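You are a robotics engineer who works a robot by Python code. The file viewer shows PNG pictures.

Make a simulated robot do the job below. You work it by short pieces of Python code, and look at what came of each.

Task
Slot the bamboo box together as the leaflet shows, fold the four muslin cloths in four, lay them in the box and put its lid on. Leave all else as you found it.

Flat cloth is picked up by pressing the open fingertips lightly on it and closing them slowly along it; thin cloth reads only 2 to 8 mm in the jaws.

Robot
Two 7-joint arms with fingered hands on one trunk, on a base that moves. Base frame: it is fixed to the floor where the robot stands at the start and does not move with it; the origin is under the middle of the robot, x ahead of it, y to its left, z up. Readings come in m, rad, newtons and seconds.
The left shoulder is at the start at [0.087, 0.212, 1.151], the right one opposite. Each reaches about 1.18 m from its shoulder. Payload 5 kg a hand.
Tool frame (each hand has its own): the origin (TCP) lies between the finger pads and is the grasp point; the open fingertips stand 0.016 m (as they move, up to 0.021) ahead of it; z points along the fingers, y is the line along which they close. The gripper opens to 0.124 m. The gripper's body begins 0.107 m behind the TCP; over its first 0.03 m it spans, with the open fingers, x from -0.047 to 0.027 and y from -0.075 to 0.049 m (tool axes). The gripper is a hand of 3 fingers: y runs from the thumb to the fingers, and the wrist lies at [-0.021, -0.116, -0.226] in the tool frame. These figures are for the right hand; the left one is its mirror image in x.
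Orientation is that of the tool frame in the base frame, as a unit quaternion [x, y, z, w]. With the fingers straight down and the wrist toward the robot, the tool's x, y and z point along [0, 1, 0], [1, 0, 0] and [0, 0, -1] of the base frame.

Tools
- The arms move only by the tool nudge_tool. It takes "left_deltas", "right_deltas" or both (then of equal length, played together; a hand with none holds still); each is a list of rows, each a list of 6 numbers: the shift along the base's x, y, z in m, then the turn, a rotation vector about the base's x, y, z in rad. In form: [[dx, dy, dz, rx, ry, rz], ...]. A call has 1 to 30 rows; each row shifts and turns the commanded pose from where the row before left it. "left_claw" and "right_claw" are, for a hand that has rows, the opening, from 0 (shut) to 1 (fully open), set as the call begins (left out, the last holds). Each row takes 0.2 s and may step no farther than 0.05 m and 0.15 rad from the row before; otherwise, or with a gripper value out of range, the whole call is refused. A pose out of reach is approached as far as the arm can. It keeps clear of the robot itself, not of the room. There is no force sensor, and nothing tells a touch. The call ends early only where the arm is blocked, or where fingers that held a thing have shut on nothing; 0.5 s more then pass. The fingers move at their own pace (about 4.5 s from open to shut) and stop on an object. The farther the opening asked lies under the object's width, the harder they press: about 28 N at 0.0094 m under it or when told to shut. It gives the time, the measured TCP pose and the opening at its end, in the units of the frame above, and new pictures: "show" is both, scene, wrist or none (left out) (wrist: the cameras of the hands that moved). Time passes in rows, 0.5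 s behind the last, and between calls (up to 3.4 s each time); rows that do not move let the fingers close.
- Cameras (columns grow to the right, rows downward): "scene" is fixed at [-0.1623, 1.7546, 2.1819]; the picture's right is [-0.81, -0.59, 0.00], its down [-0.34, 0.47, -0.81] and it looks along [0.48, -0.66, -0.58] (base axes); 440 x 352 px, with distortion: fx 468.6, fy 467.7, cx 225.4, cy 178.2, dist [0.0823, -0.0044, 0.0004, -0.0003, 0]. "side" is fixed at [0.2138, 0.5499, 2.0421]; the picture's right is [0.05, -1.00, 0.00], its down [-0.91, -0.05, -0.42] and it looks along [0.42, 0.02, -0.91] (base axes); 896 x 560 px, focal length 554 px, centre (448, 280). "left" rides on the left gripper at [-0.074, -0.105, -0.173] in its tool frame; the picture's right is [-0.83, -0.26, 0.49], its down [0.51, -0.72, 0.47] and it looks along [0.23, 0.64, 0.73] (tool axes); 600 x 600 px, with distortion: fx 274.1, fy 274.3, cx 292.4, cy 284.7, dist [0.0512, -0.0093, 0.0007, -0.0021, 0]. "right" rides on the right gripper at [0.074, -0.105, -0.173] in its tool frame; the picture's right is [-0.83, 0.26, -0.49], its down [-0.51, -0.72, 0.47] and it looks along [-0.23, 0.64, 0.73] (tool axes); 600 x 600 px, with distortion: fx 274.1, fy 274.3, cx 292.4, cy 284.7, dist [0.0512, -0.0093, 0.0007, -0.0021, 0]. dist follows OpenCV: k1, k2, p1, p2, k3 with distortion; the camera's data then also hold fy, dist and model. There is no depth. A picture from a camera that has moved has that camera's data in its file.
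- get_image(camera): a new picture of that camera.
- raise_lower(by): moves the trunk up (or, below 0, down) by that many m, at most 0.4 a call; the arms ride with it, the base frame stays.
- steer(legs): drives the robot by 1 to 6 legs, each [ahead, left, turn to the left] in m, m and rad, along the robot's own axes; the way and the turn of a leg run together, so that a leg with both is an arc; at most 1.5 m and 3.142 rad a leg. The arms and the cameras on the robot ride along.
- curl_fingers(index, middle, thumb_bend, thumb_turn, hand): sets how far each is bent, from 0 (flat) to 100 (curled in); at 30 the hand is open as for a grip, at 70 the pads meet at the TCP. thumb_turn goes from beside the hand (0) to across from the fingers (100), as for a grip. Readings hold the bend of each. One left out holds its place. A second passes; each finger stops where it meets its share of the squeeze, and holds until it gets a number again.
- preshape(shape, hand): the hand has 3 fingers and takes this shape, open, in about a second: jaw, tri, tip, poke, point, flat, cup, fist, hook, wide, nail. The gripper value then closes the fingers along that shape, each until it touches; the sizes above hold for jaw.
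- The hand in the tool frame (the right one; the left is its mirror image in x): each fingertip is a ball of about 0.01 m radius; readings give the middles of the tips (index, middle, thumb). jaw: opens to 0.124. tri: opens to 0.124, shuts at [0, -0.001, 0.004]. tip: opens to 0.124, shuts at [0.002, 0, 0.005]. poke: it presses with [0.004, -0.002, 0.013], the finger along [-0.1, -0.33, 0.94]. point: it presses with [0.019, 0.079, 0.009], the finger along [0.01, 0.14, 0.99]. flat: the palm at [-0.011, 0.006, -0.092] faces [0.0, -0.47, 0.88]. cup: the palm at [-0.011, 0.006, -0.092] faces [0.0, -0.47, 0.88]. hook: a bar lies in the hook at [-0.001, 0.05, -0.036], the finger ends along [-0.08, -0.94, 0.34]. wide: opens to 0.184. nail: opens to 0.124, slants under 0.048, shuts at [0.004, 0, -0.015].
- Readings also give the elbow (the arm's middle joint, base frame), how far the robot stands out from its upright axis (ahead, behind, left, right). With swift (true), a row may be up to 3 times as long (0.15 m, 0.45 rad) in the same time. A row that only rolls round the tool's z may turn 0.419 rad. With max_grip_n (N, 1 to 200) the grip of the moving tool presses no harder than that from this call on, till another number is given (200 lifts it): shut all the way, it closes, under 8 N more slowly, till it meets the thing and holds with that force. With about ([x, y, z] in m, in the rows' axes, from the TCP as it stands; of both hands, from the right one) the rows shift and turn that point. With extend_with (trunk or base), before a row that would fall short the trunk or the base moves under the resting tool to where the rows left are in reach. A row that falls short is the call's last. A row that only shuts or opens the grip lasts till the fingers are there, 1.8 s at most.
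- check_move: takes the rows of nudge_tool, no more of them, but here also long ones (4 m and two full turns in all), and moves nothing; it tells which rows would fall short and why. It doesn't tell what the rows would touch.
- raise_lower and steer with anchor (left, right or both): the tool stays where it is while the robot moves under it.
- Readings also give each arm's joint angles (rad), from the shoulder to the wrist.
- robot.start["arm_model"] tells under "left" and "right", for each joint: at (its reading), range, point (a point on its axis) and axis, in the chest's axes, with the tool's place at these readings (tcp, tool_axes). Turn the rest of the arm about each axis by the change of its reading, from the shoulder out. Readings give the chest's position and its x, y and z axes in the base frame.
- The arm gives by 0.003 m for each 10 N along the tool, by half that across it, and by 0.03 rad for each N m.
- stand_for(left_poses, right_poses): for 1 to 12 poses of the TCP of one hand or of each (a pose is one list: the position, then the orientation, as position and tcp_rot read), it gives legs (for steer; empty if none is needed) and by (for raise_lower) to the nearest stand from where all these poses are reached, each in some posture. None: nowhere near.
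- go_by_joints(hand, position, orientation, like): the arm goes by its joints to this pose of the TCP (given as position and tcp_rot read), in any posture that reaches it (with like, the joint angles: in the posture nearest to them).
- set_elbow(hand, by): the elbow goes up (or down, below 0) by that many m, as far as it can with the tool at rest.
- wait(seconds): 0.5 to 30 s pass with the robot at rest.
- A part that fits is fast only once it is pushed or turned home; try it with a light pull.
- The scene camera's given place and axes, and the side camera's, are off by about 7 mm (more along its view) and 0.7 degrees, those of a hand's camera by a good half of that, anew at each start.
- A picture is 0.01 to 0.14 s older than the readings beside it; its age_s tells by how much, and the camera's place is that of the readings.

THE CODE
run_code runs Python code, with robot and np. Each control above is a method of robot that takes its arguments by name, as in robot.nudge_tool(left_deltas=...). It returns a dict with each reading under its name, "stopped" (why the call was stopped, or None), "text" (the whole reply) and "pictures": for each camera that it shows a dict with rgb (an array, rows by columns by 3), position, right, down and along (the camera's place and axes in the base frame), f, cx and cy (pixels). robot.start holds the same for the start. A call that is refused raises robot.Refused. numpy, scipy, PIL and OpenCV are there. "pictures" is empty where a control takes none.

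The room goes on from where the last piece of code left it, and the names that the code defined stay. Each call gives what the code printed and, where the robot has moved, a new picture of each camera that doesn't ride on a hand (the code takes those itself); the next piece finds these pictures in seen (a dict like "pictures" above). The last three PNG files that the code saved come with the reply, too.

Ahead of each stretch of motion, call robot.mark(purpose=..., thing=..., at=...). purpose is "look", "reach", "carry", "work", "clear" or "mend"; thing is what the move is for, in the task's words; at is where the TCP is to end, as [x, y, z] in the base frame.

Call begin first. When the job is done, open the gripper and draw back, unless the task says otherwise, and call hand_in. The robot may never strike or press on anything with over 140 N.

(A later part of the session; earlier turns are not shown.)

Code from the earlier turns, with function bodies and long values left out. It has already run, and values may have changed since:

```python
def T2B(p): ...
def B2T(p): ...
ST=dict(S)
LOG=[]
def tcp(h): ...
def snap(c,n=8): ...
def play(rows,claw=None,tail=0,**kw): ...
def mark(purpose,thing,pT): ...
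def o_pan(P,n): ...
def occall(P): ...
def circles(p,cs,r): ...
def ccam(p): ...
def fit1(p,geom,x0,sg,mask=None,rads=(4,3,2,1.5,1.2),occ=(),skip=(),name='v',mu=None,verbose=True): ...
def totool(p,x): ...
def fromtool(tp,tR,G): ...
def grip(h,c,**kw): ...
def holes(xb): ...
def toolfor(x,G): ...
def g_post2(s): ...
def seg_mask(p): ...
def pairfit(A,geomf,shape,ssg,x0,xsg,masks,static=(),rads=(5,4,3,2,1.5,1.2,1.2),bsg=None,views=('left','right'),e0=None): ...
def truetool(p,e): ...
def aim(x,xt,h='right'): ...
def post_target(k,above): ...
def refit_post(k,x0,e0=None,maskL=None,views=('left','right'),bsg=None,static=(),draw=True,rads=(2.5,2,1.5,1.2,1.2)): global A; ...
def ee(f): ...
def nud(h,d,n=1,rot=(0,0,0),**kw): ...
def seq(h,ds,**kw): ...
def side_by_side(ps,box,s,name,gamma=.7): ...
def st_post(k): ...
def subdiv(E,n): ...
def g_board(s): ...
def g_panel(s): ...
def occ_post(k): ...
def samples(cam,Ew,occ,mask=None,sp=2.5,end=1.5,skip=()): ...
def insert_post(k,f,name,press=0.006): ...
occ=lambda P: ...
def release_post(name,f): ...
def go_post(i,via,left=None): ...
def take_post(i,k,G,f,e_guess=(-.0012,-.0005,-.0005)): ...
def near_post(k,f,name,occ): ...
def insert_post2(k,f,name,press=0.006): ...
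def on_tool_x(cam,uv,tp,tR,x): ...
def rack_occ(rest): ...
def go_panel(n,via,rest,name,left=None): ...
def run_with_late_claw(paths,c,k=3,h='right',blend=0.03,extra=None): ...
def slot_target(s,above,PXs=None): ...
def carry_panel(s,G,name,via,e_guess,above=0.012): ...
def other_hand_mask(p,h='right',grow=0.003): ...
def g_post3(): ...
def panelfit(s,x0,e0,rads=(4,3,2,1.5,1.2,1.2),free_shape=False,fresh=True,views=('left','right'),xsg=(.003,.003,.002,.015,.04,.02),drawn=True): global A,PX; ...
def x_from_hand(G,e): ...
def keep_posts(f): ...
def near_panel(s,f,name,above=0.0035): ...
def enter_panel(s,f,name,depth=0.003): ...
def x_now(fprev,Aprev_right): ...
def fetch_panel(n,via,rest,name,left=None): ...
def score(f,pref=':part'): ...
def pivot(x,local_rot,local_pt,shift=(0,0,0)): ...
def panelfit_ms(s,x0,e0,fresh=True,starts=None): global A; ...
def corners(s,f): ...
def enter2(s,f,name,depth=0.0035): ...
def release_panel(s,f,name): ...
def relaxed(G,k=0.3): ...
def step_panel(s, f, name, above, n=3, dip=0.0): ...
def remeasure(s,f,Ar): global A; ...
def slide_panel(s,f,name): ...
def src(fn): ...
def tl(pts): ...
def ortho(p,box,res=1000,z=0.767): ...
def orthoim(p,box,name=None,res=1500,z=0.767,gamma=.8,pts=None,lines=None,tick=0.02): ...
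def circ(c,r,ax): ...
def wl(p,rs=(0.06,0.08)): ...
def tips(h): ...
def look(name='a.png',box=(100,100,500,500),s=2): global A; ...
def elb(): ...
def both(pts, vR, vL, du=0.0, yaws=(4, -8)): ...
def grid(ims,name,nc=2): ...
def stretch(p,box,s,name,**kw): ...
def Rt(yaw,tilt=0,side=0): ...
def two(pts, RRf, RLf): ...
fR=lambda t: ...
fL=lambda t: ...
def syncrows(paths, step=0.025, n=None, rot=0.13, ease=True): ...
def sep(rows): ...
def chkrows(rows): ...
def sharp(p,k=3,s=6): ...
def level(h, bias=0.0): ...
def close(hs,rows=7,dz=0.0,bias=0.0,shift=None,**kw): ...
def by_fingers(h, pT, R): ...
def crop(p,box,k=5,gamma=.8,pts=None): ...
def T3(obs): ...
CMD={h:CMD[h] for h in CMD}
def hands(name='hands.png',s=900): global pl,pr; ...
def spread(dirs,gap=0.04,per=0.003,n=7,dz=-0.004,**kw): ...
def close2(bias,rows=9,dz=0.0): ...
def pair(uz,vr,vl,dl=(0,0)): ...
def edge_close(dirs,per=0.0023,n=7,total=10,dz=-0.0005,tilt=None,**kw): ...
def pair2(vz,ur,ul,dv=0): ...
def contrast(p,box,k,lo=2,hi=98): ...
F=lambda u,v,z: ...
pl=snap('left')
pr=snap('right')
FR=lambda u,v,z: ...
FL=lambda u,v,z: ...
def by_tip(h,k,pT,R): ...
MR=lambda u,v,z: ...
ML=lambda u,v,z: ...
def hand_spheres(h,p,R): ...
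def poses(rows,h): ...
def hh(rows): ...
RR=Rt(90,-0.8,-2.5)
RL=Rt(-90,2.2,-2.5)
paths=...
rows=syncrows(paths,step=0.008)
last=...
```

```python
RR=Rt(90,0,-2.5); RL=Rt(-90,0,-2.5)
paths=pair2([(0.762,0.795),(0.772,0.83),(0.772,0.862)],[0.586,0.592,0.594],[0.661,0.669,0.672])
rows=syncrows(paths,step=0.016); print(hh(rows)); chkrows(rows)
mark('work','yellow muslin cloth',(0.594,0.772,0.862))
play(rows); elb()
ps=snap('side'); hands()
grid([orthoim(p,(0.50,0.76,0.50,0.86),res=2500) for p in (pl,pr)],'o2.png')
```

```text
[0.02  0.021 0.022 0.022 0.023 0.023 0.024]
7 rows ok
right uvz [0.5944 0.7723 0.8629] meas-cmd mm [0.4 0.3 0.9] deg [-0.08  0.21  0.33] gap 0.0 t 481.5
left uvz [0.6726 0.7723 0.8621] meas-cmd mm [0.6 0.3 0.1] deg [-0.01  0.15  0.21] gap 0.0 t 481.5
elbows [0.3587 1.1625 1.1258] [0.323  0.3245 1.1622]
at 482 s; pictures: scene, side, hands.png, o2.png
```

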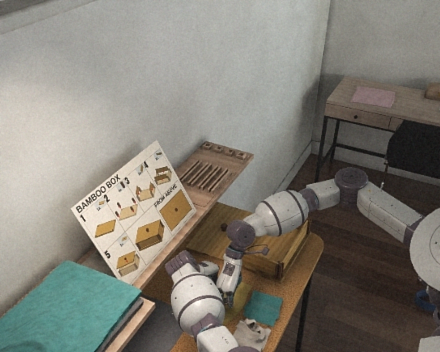

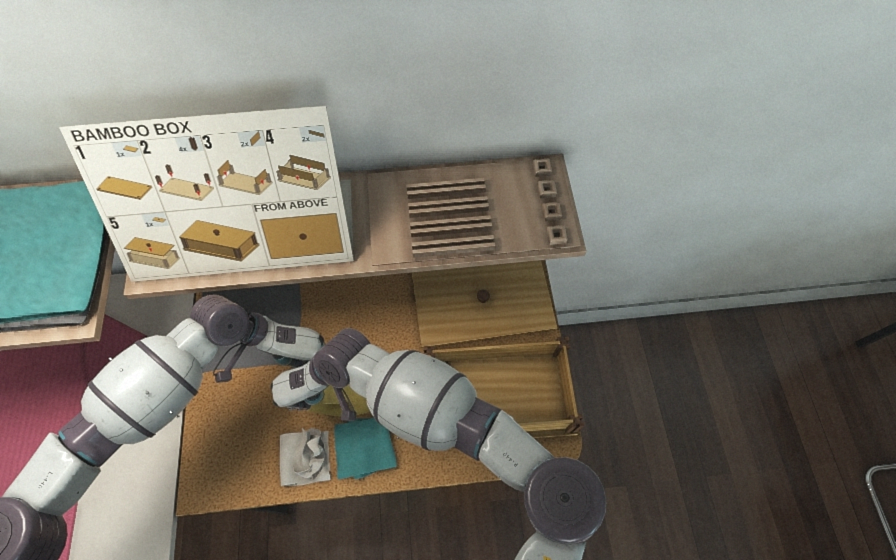

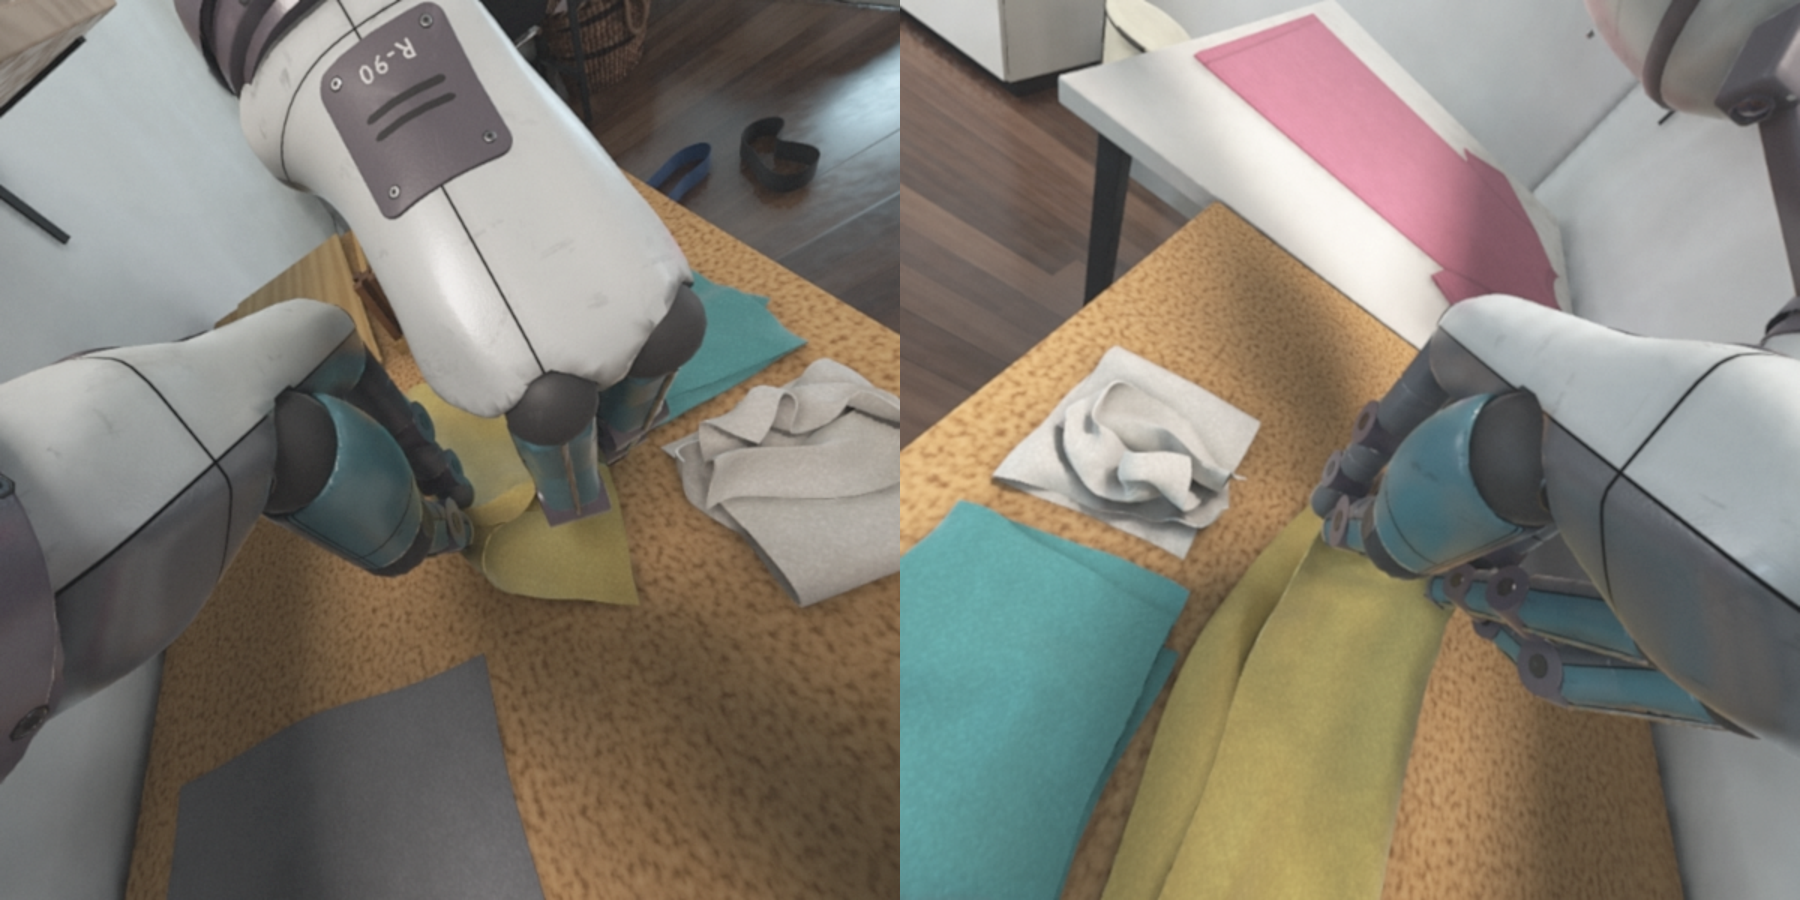

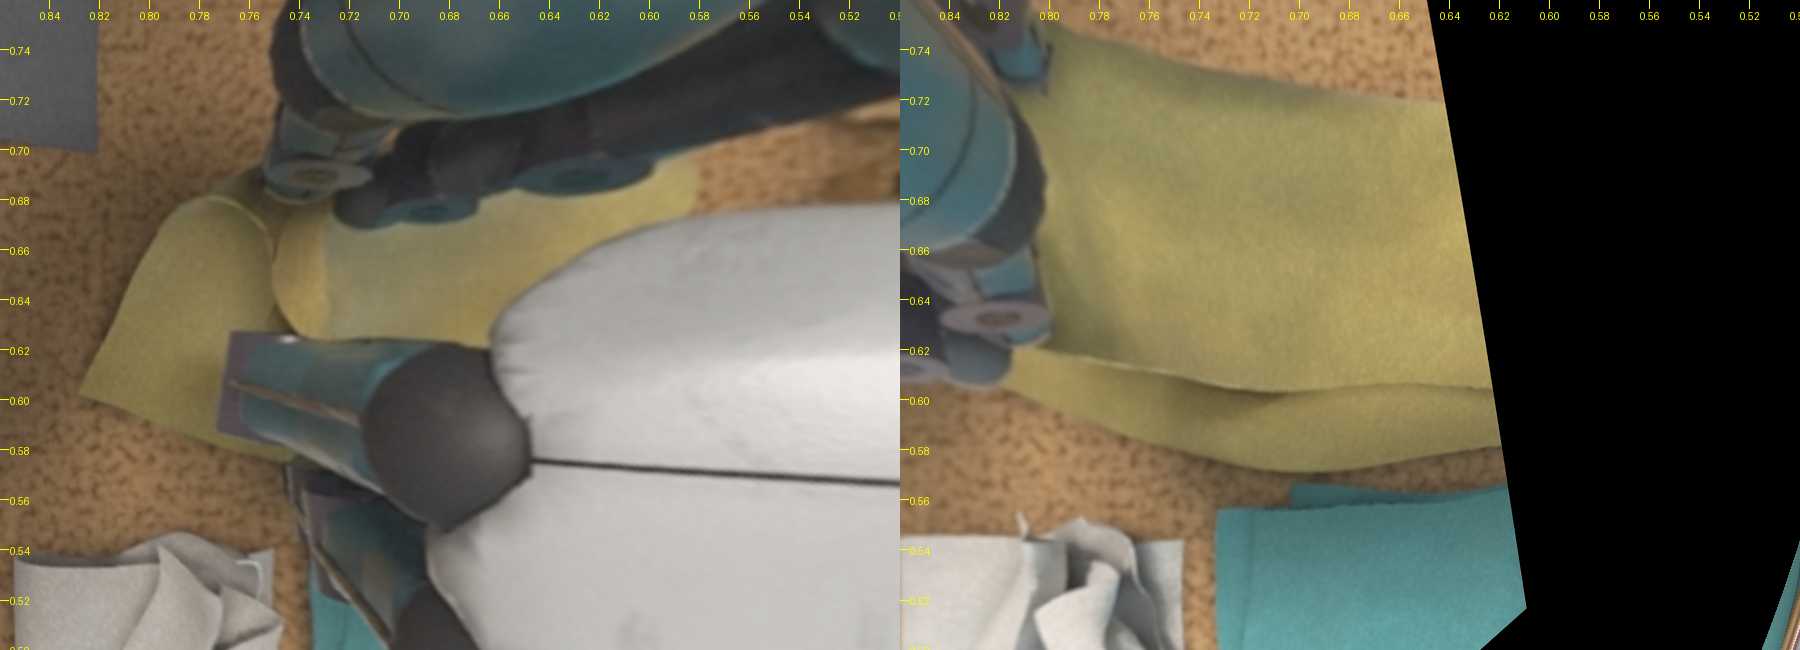

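```python
print(ST['t'],{h:B2T(tcp(h)[0]) for h in CMD},{h:B2T(CMD[h][0]) for h in CMD})
hands()
a=crop(pl,(260,240,450,420),k=6); a.save('c.png')
b=crop(pr,(130,300,400,600),k=4); b.save('d.png')
print(tips('right'),tips('left'),ST['left_bend'],ST['right_bend'])
```

```text
481.5 {'left': array([0.6726, 0.7723, 0.8621]), 'right': array([0.5944, 0.7723, 0.8629])} {'left': array([0.672, 0.772, 0.862]), 'right': array([0.594, 0.772, 0.862])}
[[0.5843 0.7764 0.8581]
 [0.6101 0.7704 0.8608]
 [0.5957 0.7672 0.86  ]] [[0.6627 0.7678 0.8574]
 [0.6873 0.7785 0.8599]
 [0.6702 0.7848 0.8589]] [69.0, 74.0, 70.0, 100.0] [70.0, 72.0, 70.0, 100.0]
at 482 s; pictures: hands.png, c.png, d.png
```

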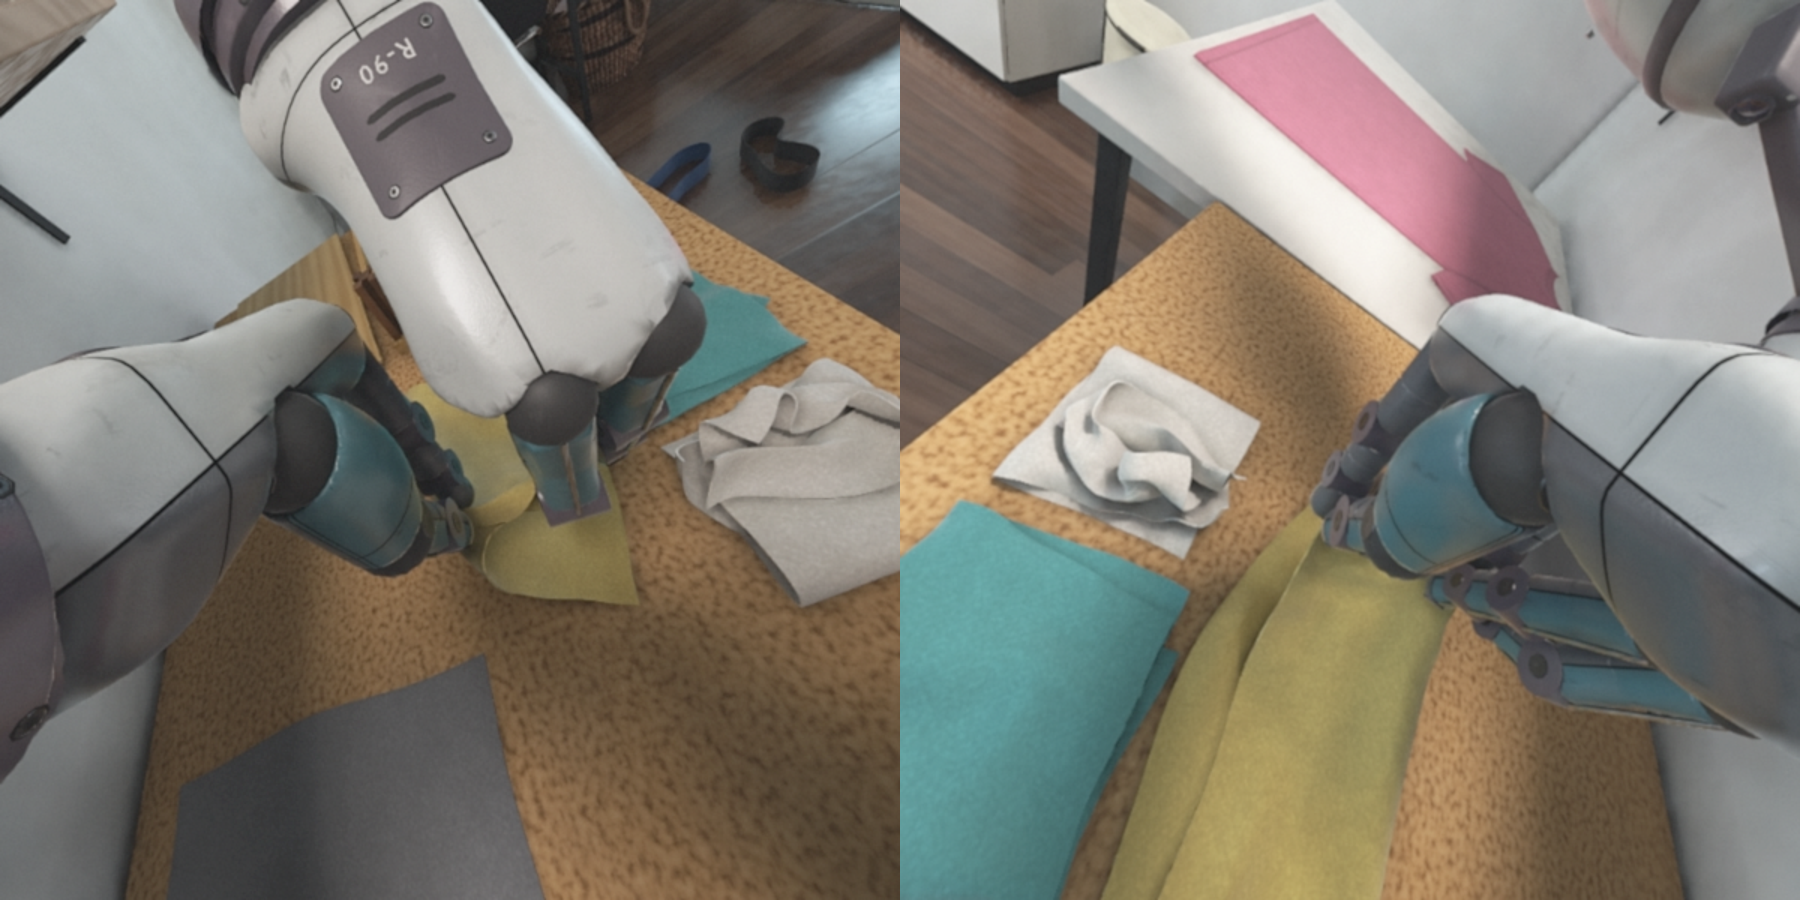

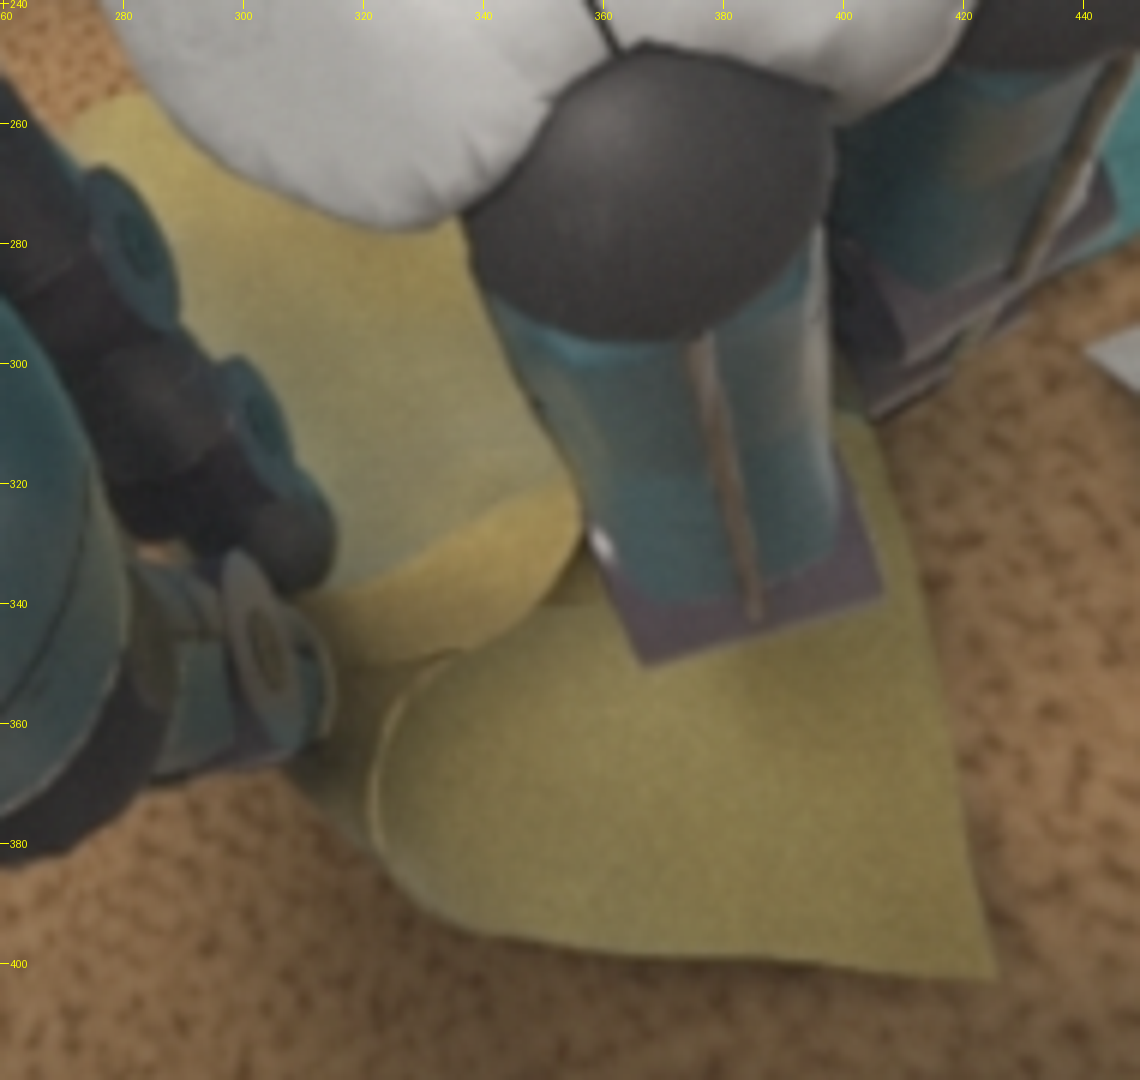

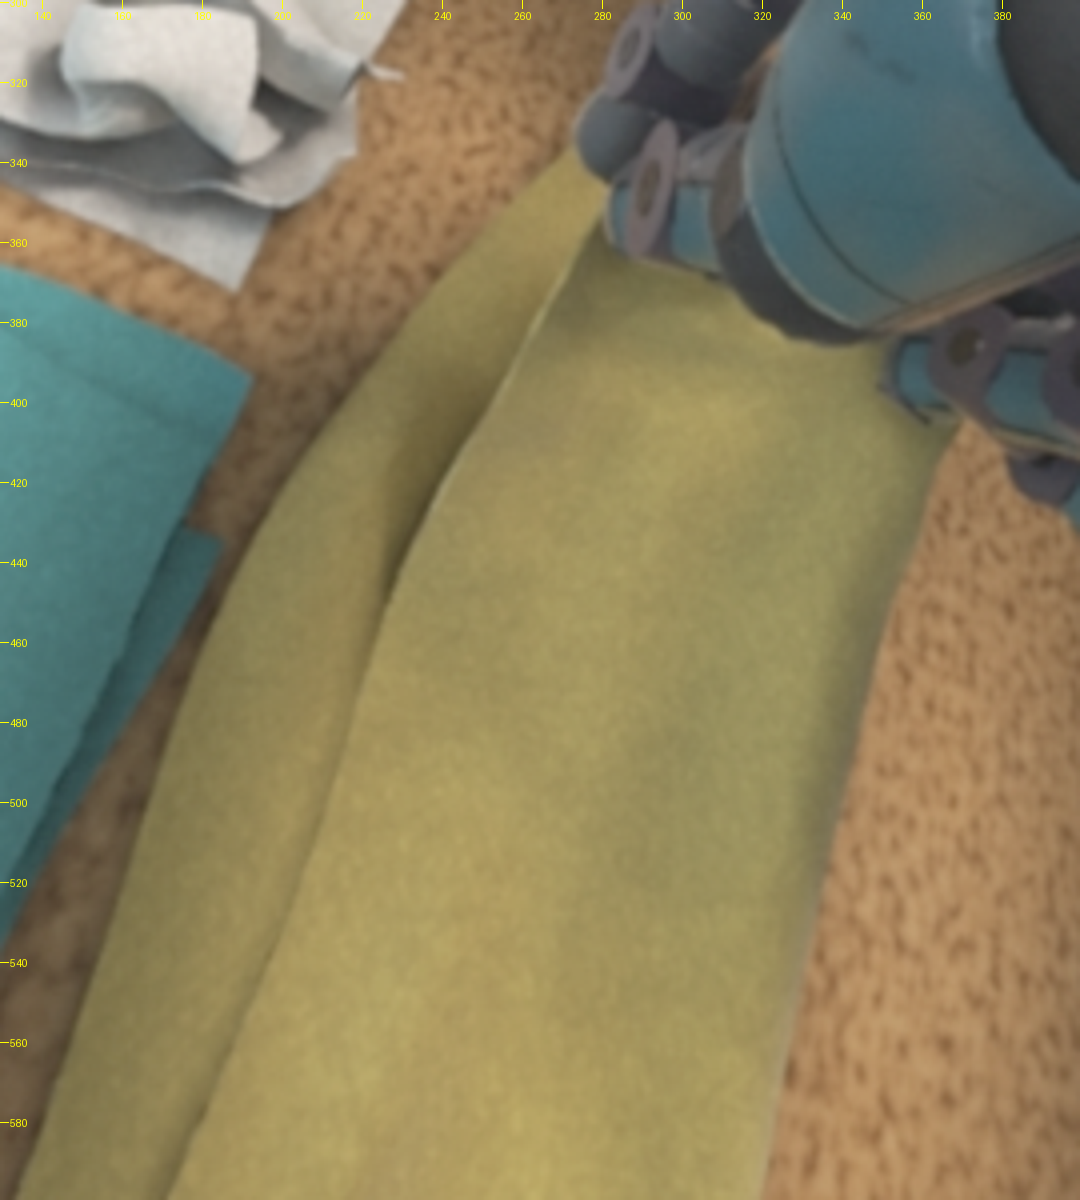

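```python
RR=Rt(90,0,-8); RL=Rt(-90,0,5)
paths=pair2([(0.776,0.835),(0.785,0.803),(0.790,0.786)],[0.605,0.614,0.616],[0.686,0.697,0.699])
rows=syncrows(paths,step=0.016); print(hh(rows)); chkrows(rows)
print([B2T(p+R@np.array([0.021,-0.116,-0.226])).round(3).tolist() for p,R in poses(rows,'left')])
mark('mend','yellow muslin cloth',(0.616,0.790,0.786))
play(rows); elb()
hands()
grid([orthoim(p,(0.50,0.76,0.56,0.90),res=2600) for p in (pl,pr)],'o2.png')
```

```text
[0.024 0.025 0.026 0.027 0.027 0.028 0.027]
7 rows ok
[[0.7, 0.888, 1.083], [0.694, 0.89, 1.073], [0.688, 0.893, 1.059], [0.694, 0.897, 1.045], [0.698, 0.901, 1.03], [0.7, 0.904, 1.018], [0.7, 0.906, 1.013]]
right uvz [0.6167 0.7899 0.787 ] meas-cmd mm [ 0.7 -0.1  1. ] deg [-0.18 -0.16 -0.24] gap 0.0 t 483.5
left uvz [0.6998 0.79   0.787 ] meas-cmd mm [ 0.8 -0.   1. ] deg [-0.29  0.08  0.31] gap 0.0 t 483.5
elbows [0.3524 1.1688 1.09  ] [0.3333 0.3442 1.1261]
at 483 s; pictures: scene, side, hands.png, o2.png
```

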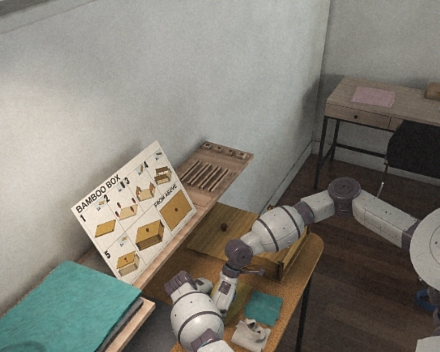

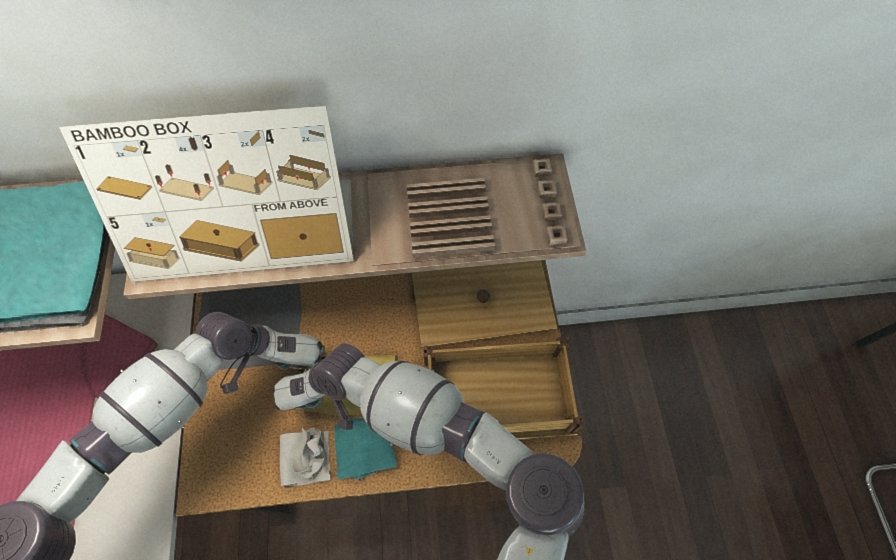

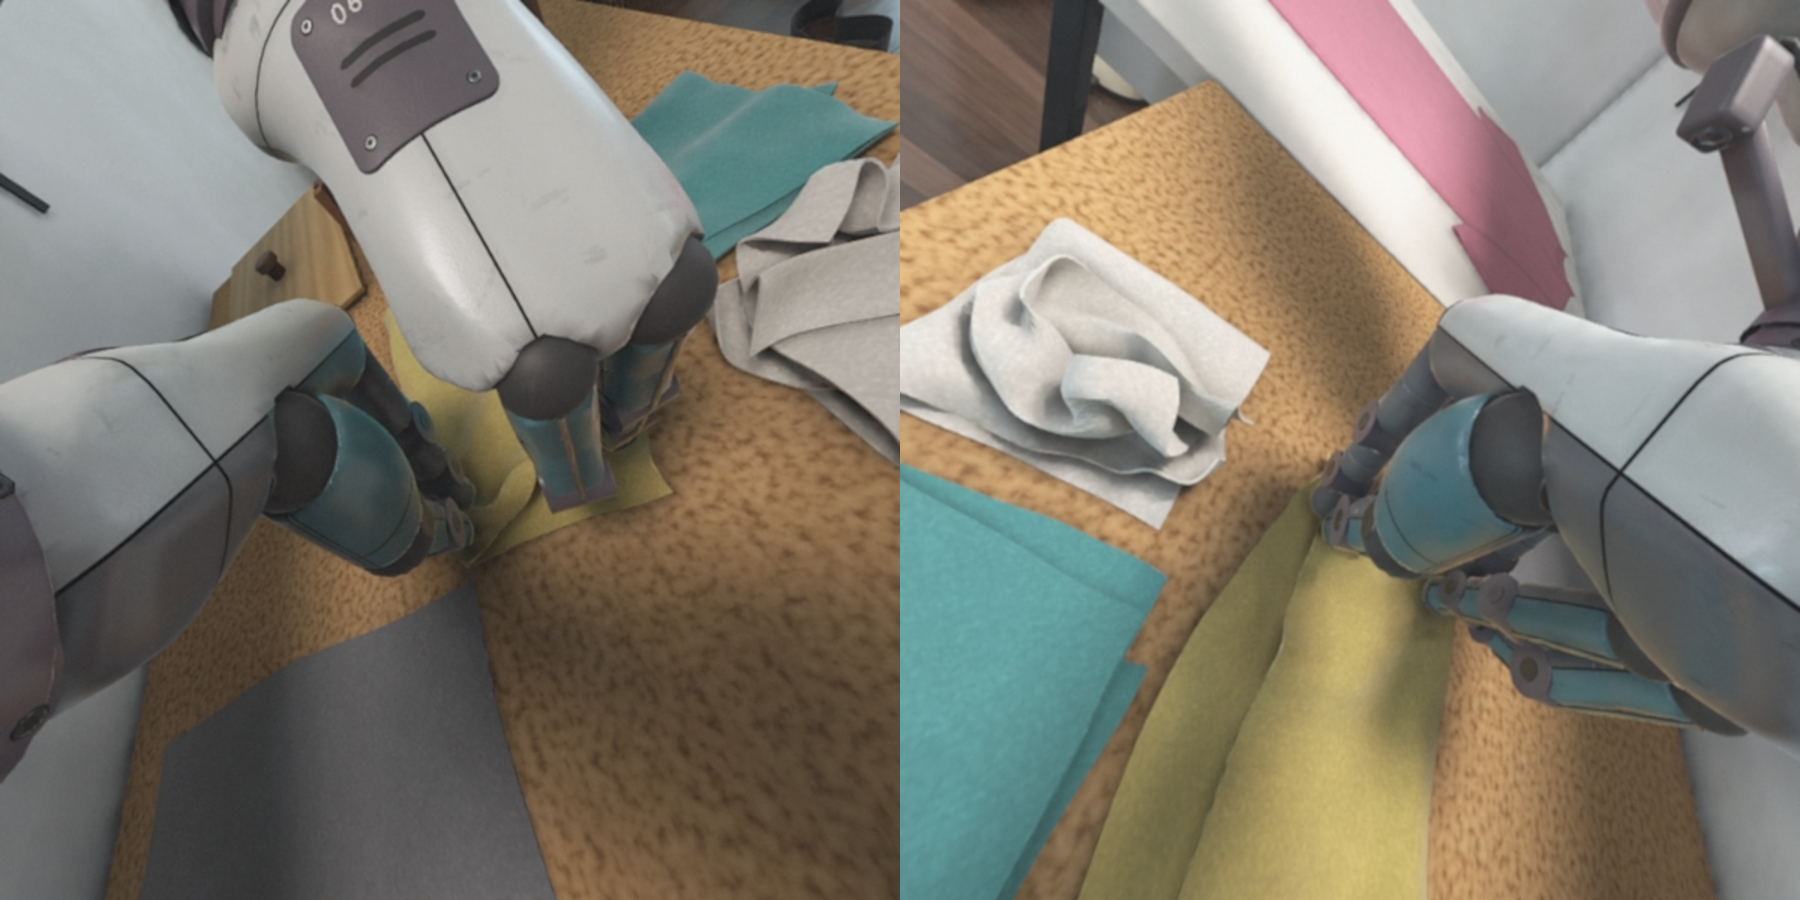

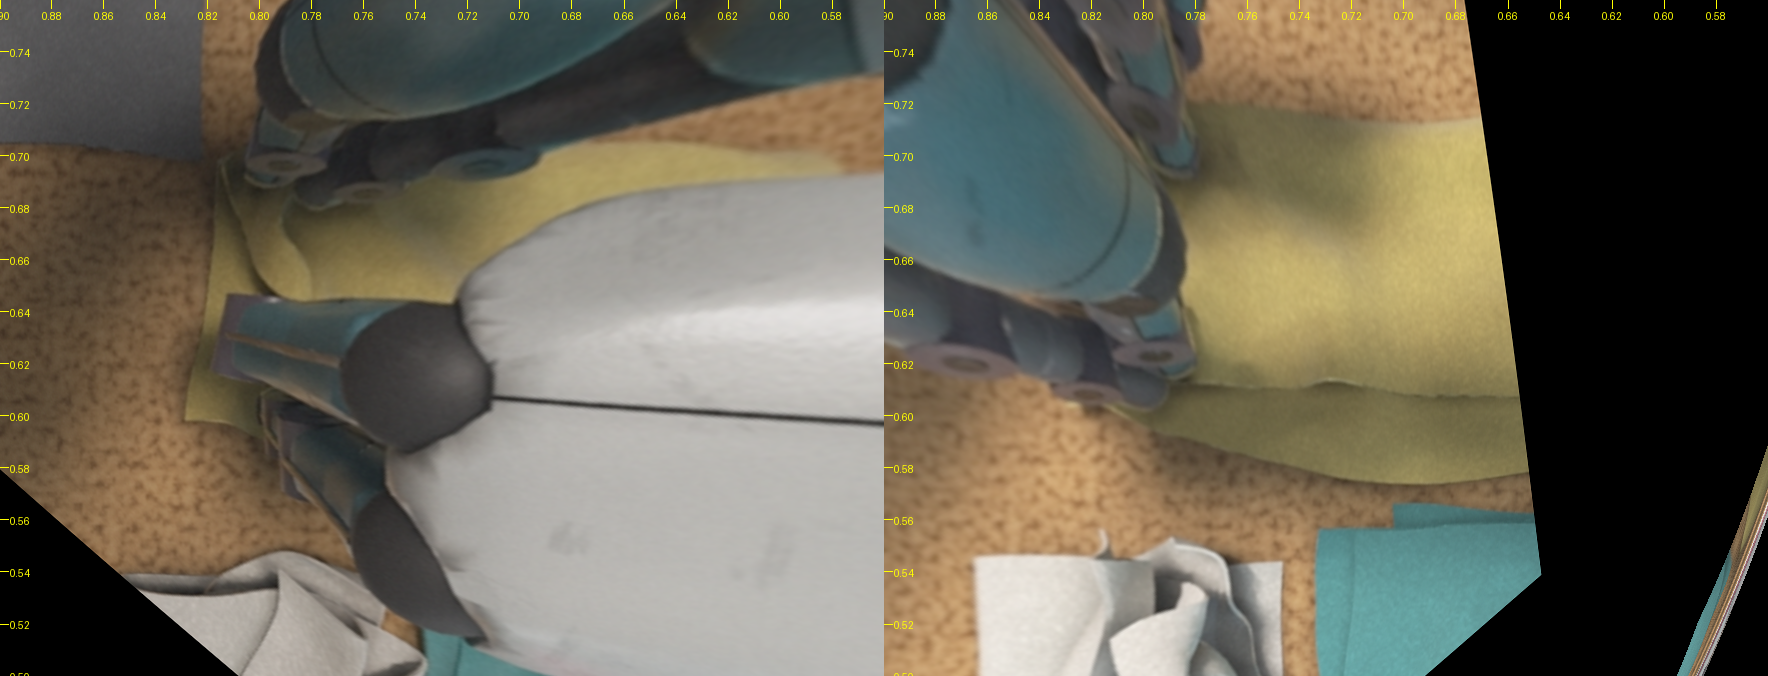

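```python
mark('mend','yellow muslin cloth',(0.603,0.797,0.787))
z=np.zeros((3,6)); a=z.copy(); b=z.copy(); a[:,:3]=T2B((-0.0045,0.0015,0.0003)); b[:,:3]=T2B((-0.001,0.001,0.0003))
play({'right':a,'left':b})
spread({'right':(0,1),'left':(0,1)},gap=0.042,per=0.0015,n=8,dz=0.0)
hands()
grid([orthoim(p,(0.50,0.76,0.56,0.90),res=2600) for p in (pl,pr)],'o2.png')
```

```text
right uvz [0.6035 0.7939 0.7878] meas-cmd mm [ 1.  -0.6  0.9] deg [-0.19 -0.27 -0.24] gap 0.0 t 485.2
left uvz [0.697  0.7923 0.7884] meas-cmd mm [ 1.  -0.7  1.5] deg [-0.3  -0.03  0.31] gap 0.0 t 485.2
right uvz [0.6036 0.8067 0.7869] meas-cmd mm [1.1 0.2 0. ] deg [-0.18 -0.16 -0.24] gap 0.0394 t 487.1
left uvz [0.6977 0.8046 0.7879] meas-cmd mm [ 1.7 -0.4  1. ] deg [-0.3  -0.03  0.31] gap 0.0403 t 487.1
right [[0.5963, 0.8381, 0.7804], [0.6202, 0.8374, 0.7843], [0.6039, 0.7741, 0.7829]]
left [[0.6889, 0.7729, 0.7818], [0.7137, 0.7747, 0.7847], [0.697, 0.8363, 0.7836]]
at 487 s; pictures: scene, side, hands.png, o2.png
```

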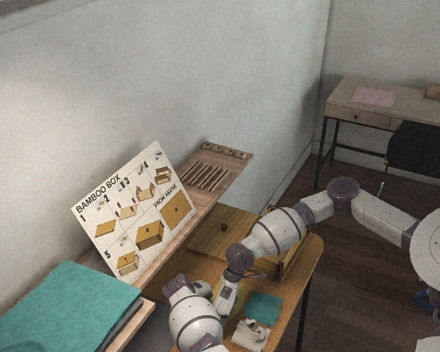

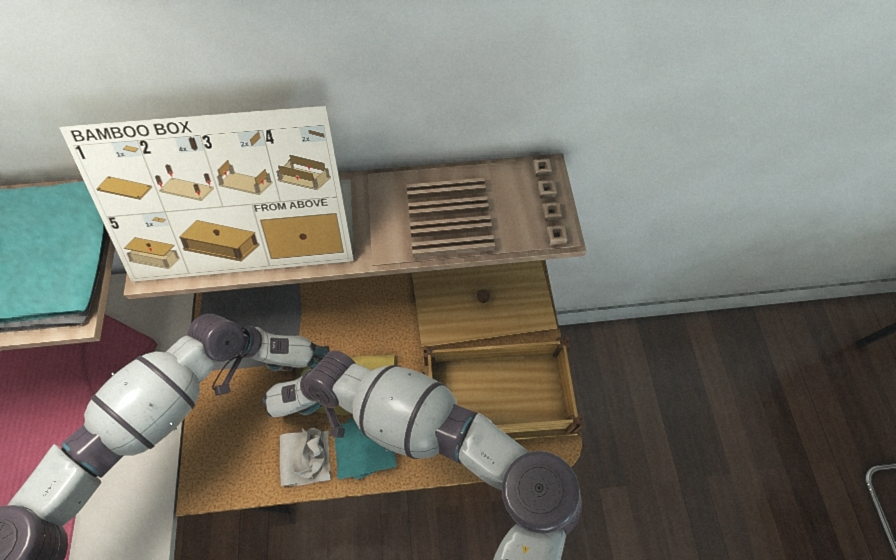

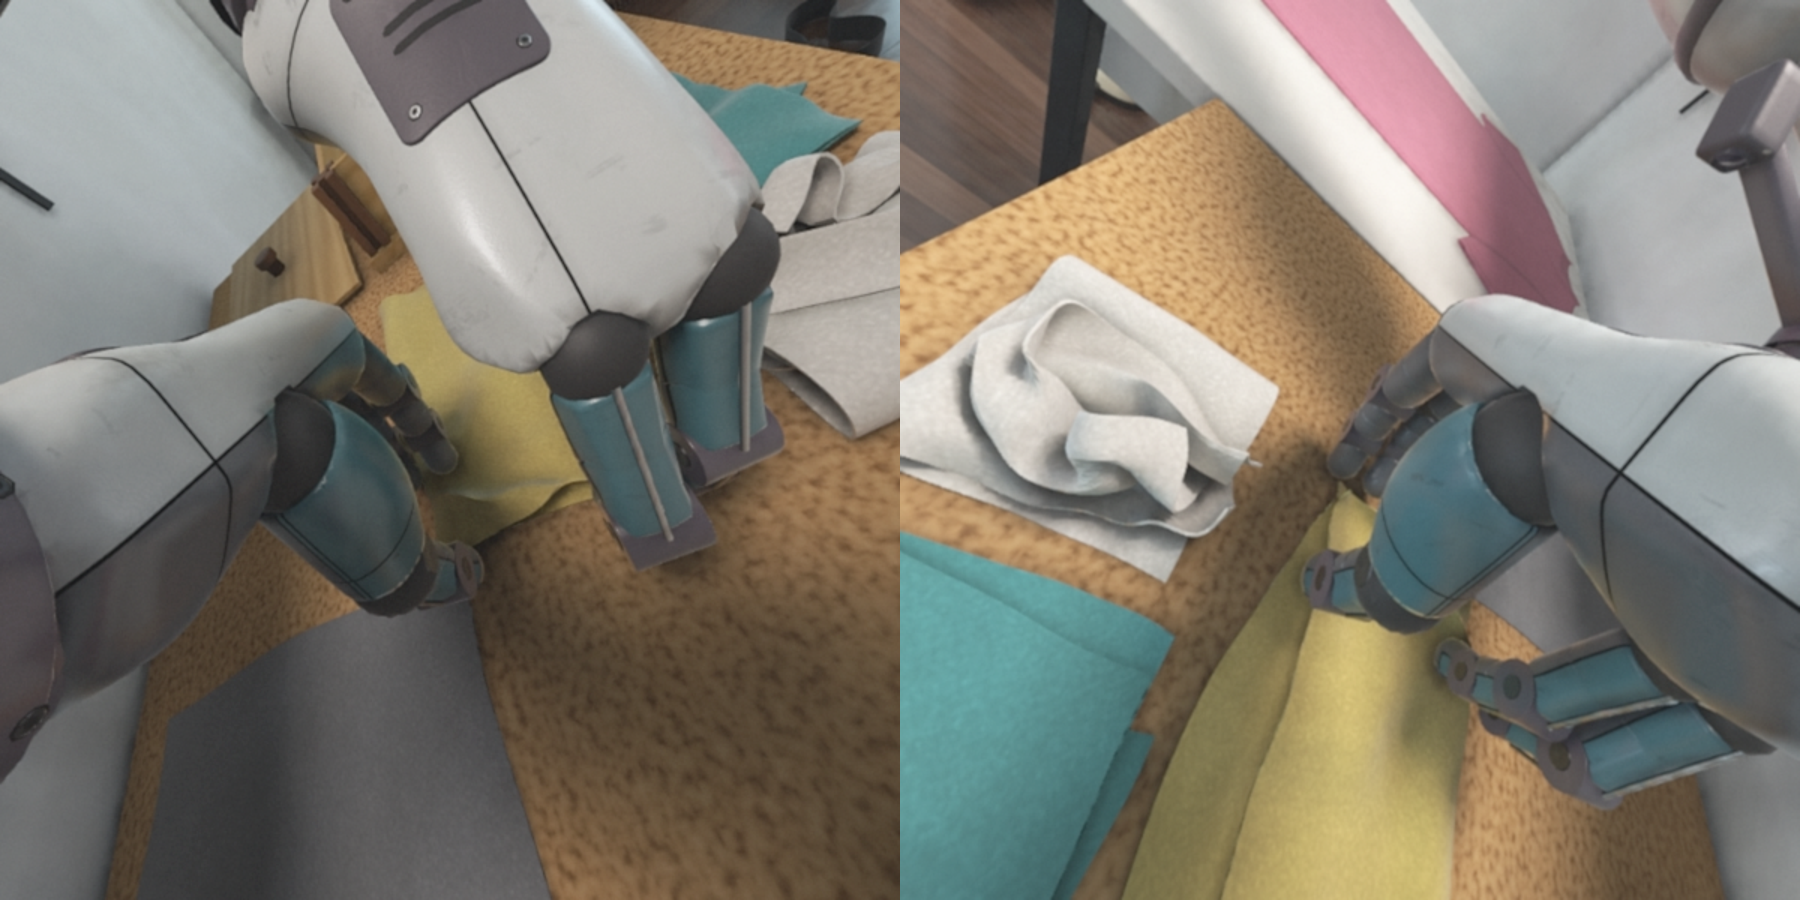

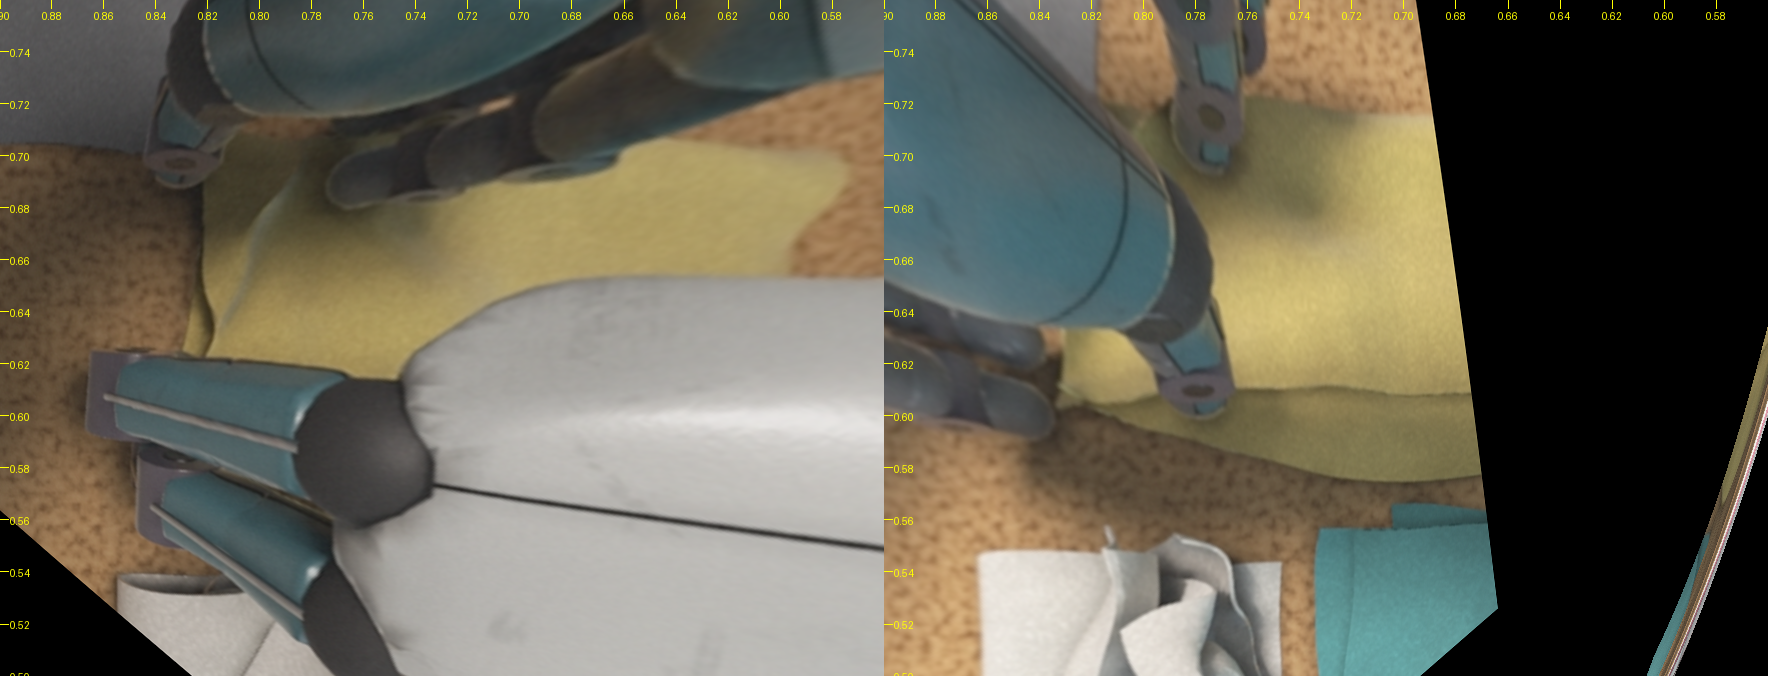

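```python
RR=Rt(90,-1.3,-3); RL=Rt(-90,2.4,-0.5)
paths={'right':[((0.615,0.8085,0.7885),RR),((0.617,0.8085,0.7775),RR)],
       'left':[((0.690,0.801,0.788),RL),((0.6885,0.8005,0.7768),RL)]}
rows=syncrows(paths,step=0.007); print(hh(rows)); chkrows(rows)
mark('mend','yellow muslin cloth',(0.617,0.8085,0.7775))
play(rows,claw={'left':0.045/0.124,'right':0.045/0.124}); print(tips('right'),tips('left'))
hands()
grid([orthoim(p,(0.54,0.76,0.68,0.90),res=4000) for p in (pl,pr)],'o2.png')
```

```text
[0.03  0.019 0.016 0.016]
4 rows ok
right uvz [0.618  0.8086 0.7808] meas-cmd mm [1.  0.1 3.3] deg [0.15 0.22 0.07] gap 0.0434 t 488.4
left uvz [0.6902 0.8005 0.7795] meas-cmd mm [ 1.7 -0.   2.7] deg [-0.09 -0.07 -0.13] gap 0.0432 t 488.4
[[0.61   0.8399 0.7745]
 [0.6337 0.8411 0.7756]
 [0.6187 0.7747 0.777 ]] [[0.6808 0.7682 0.7758]
 [0.7062 0.7675 0.7761]
 [0.6897 0.8335 0.7738]]
at 488 s; pictures: scene, side, hands.png, o2.png
```

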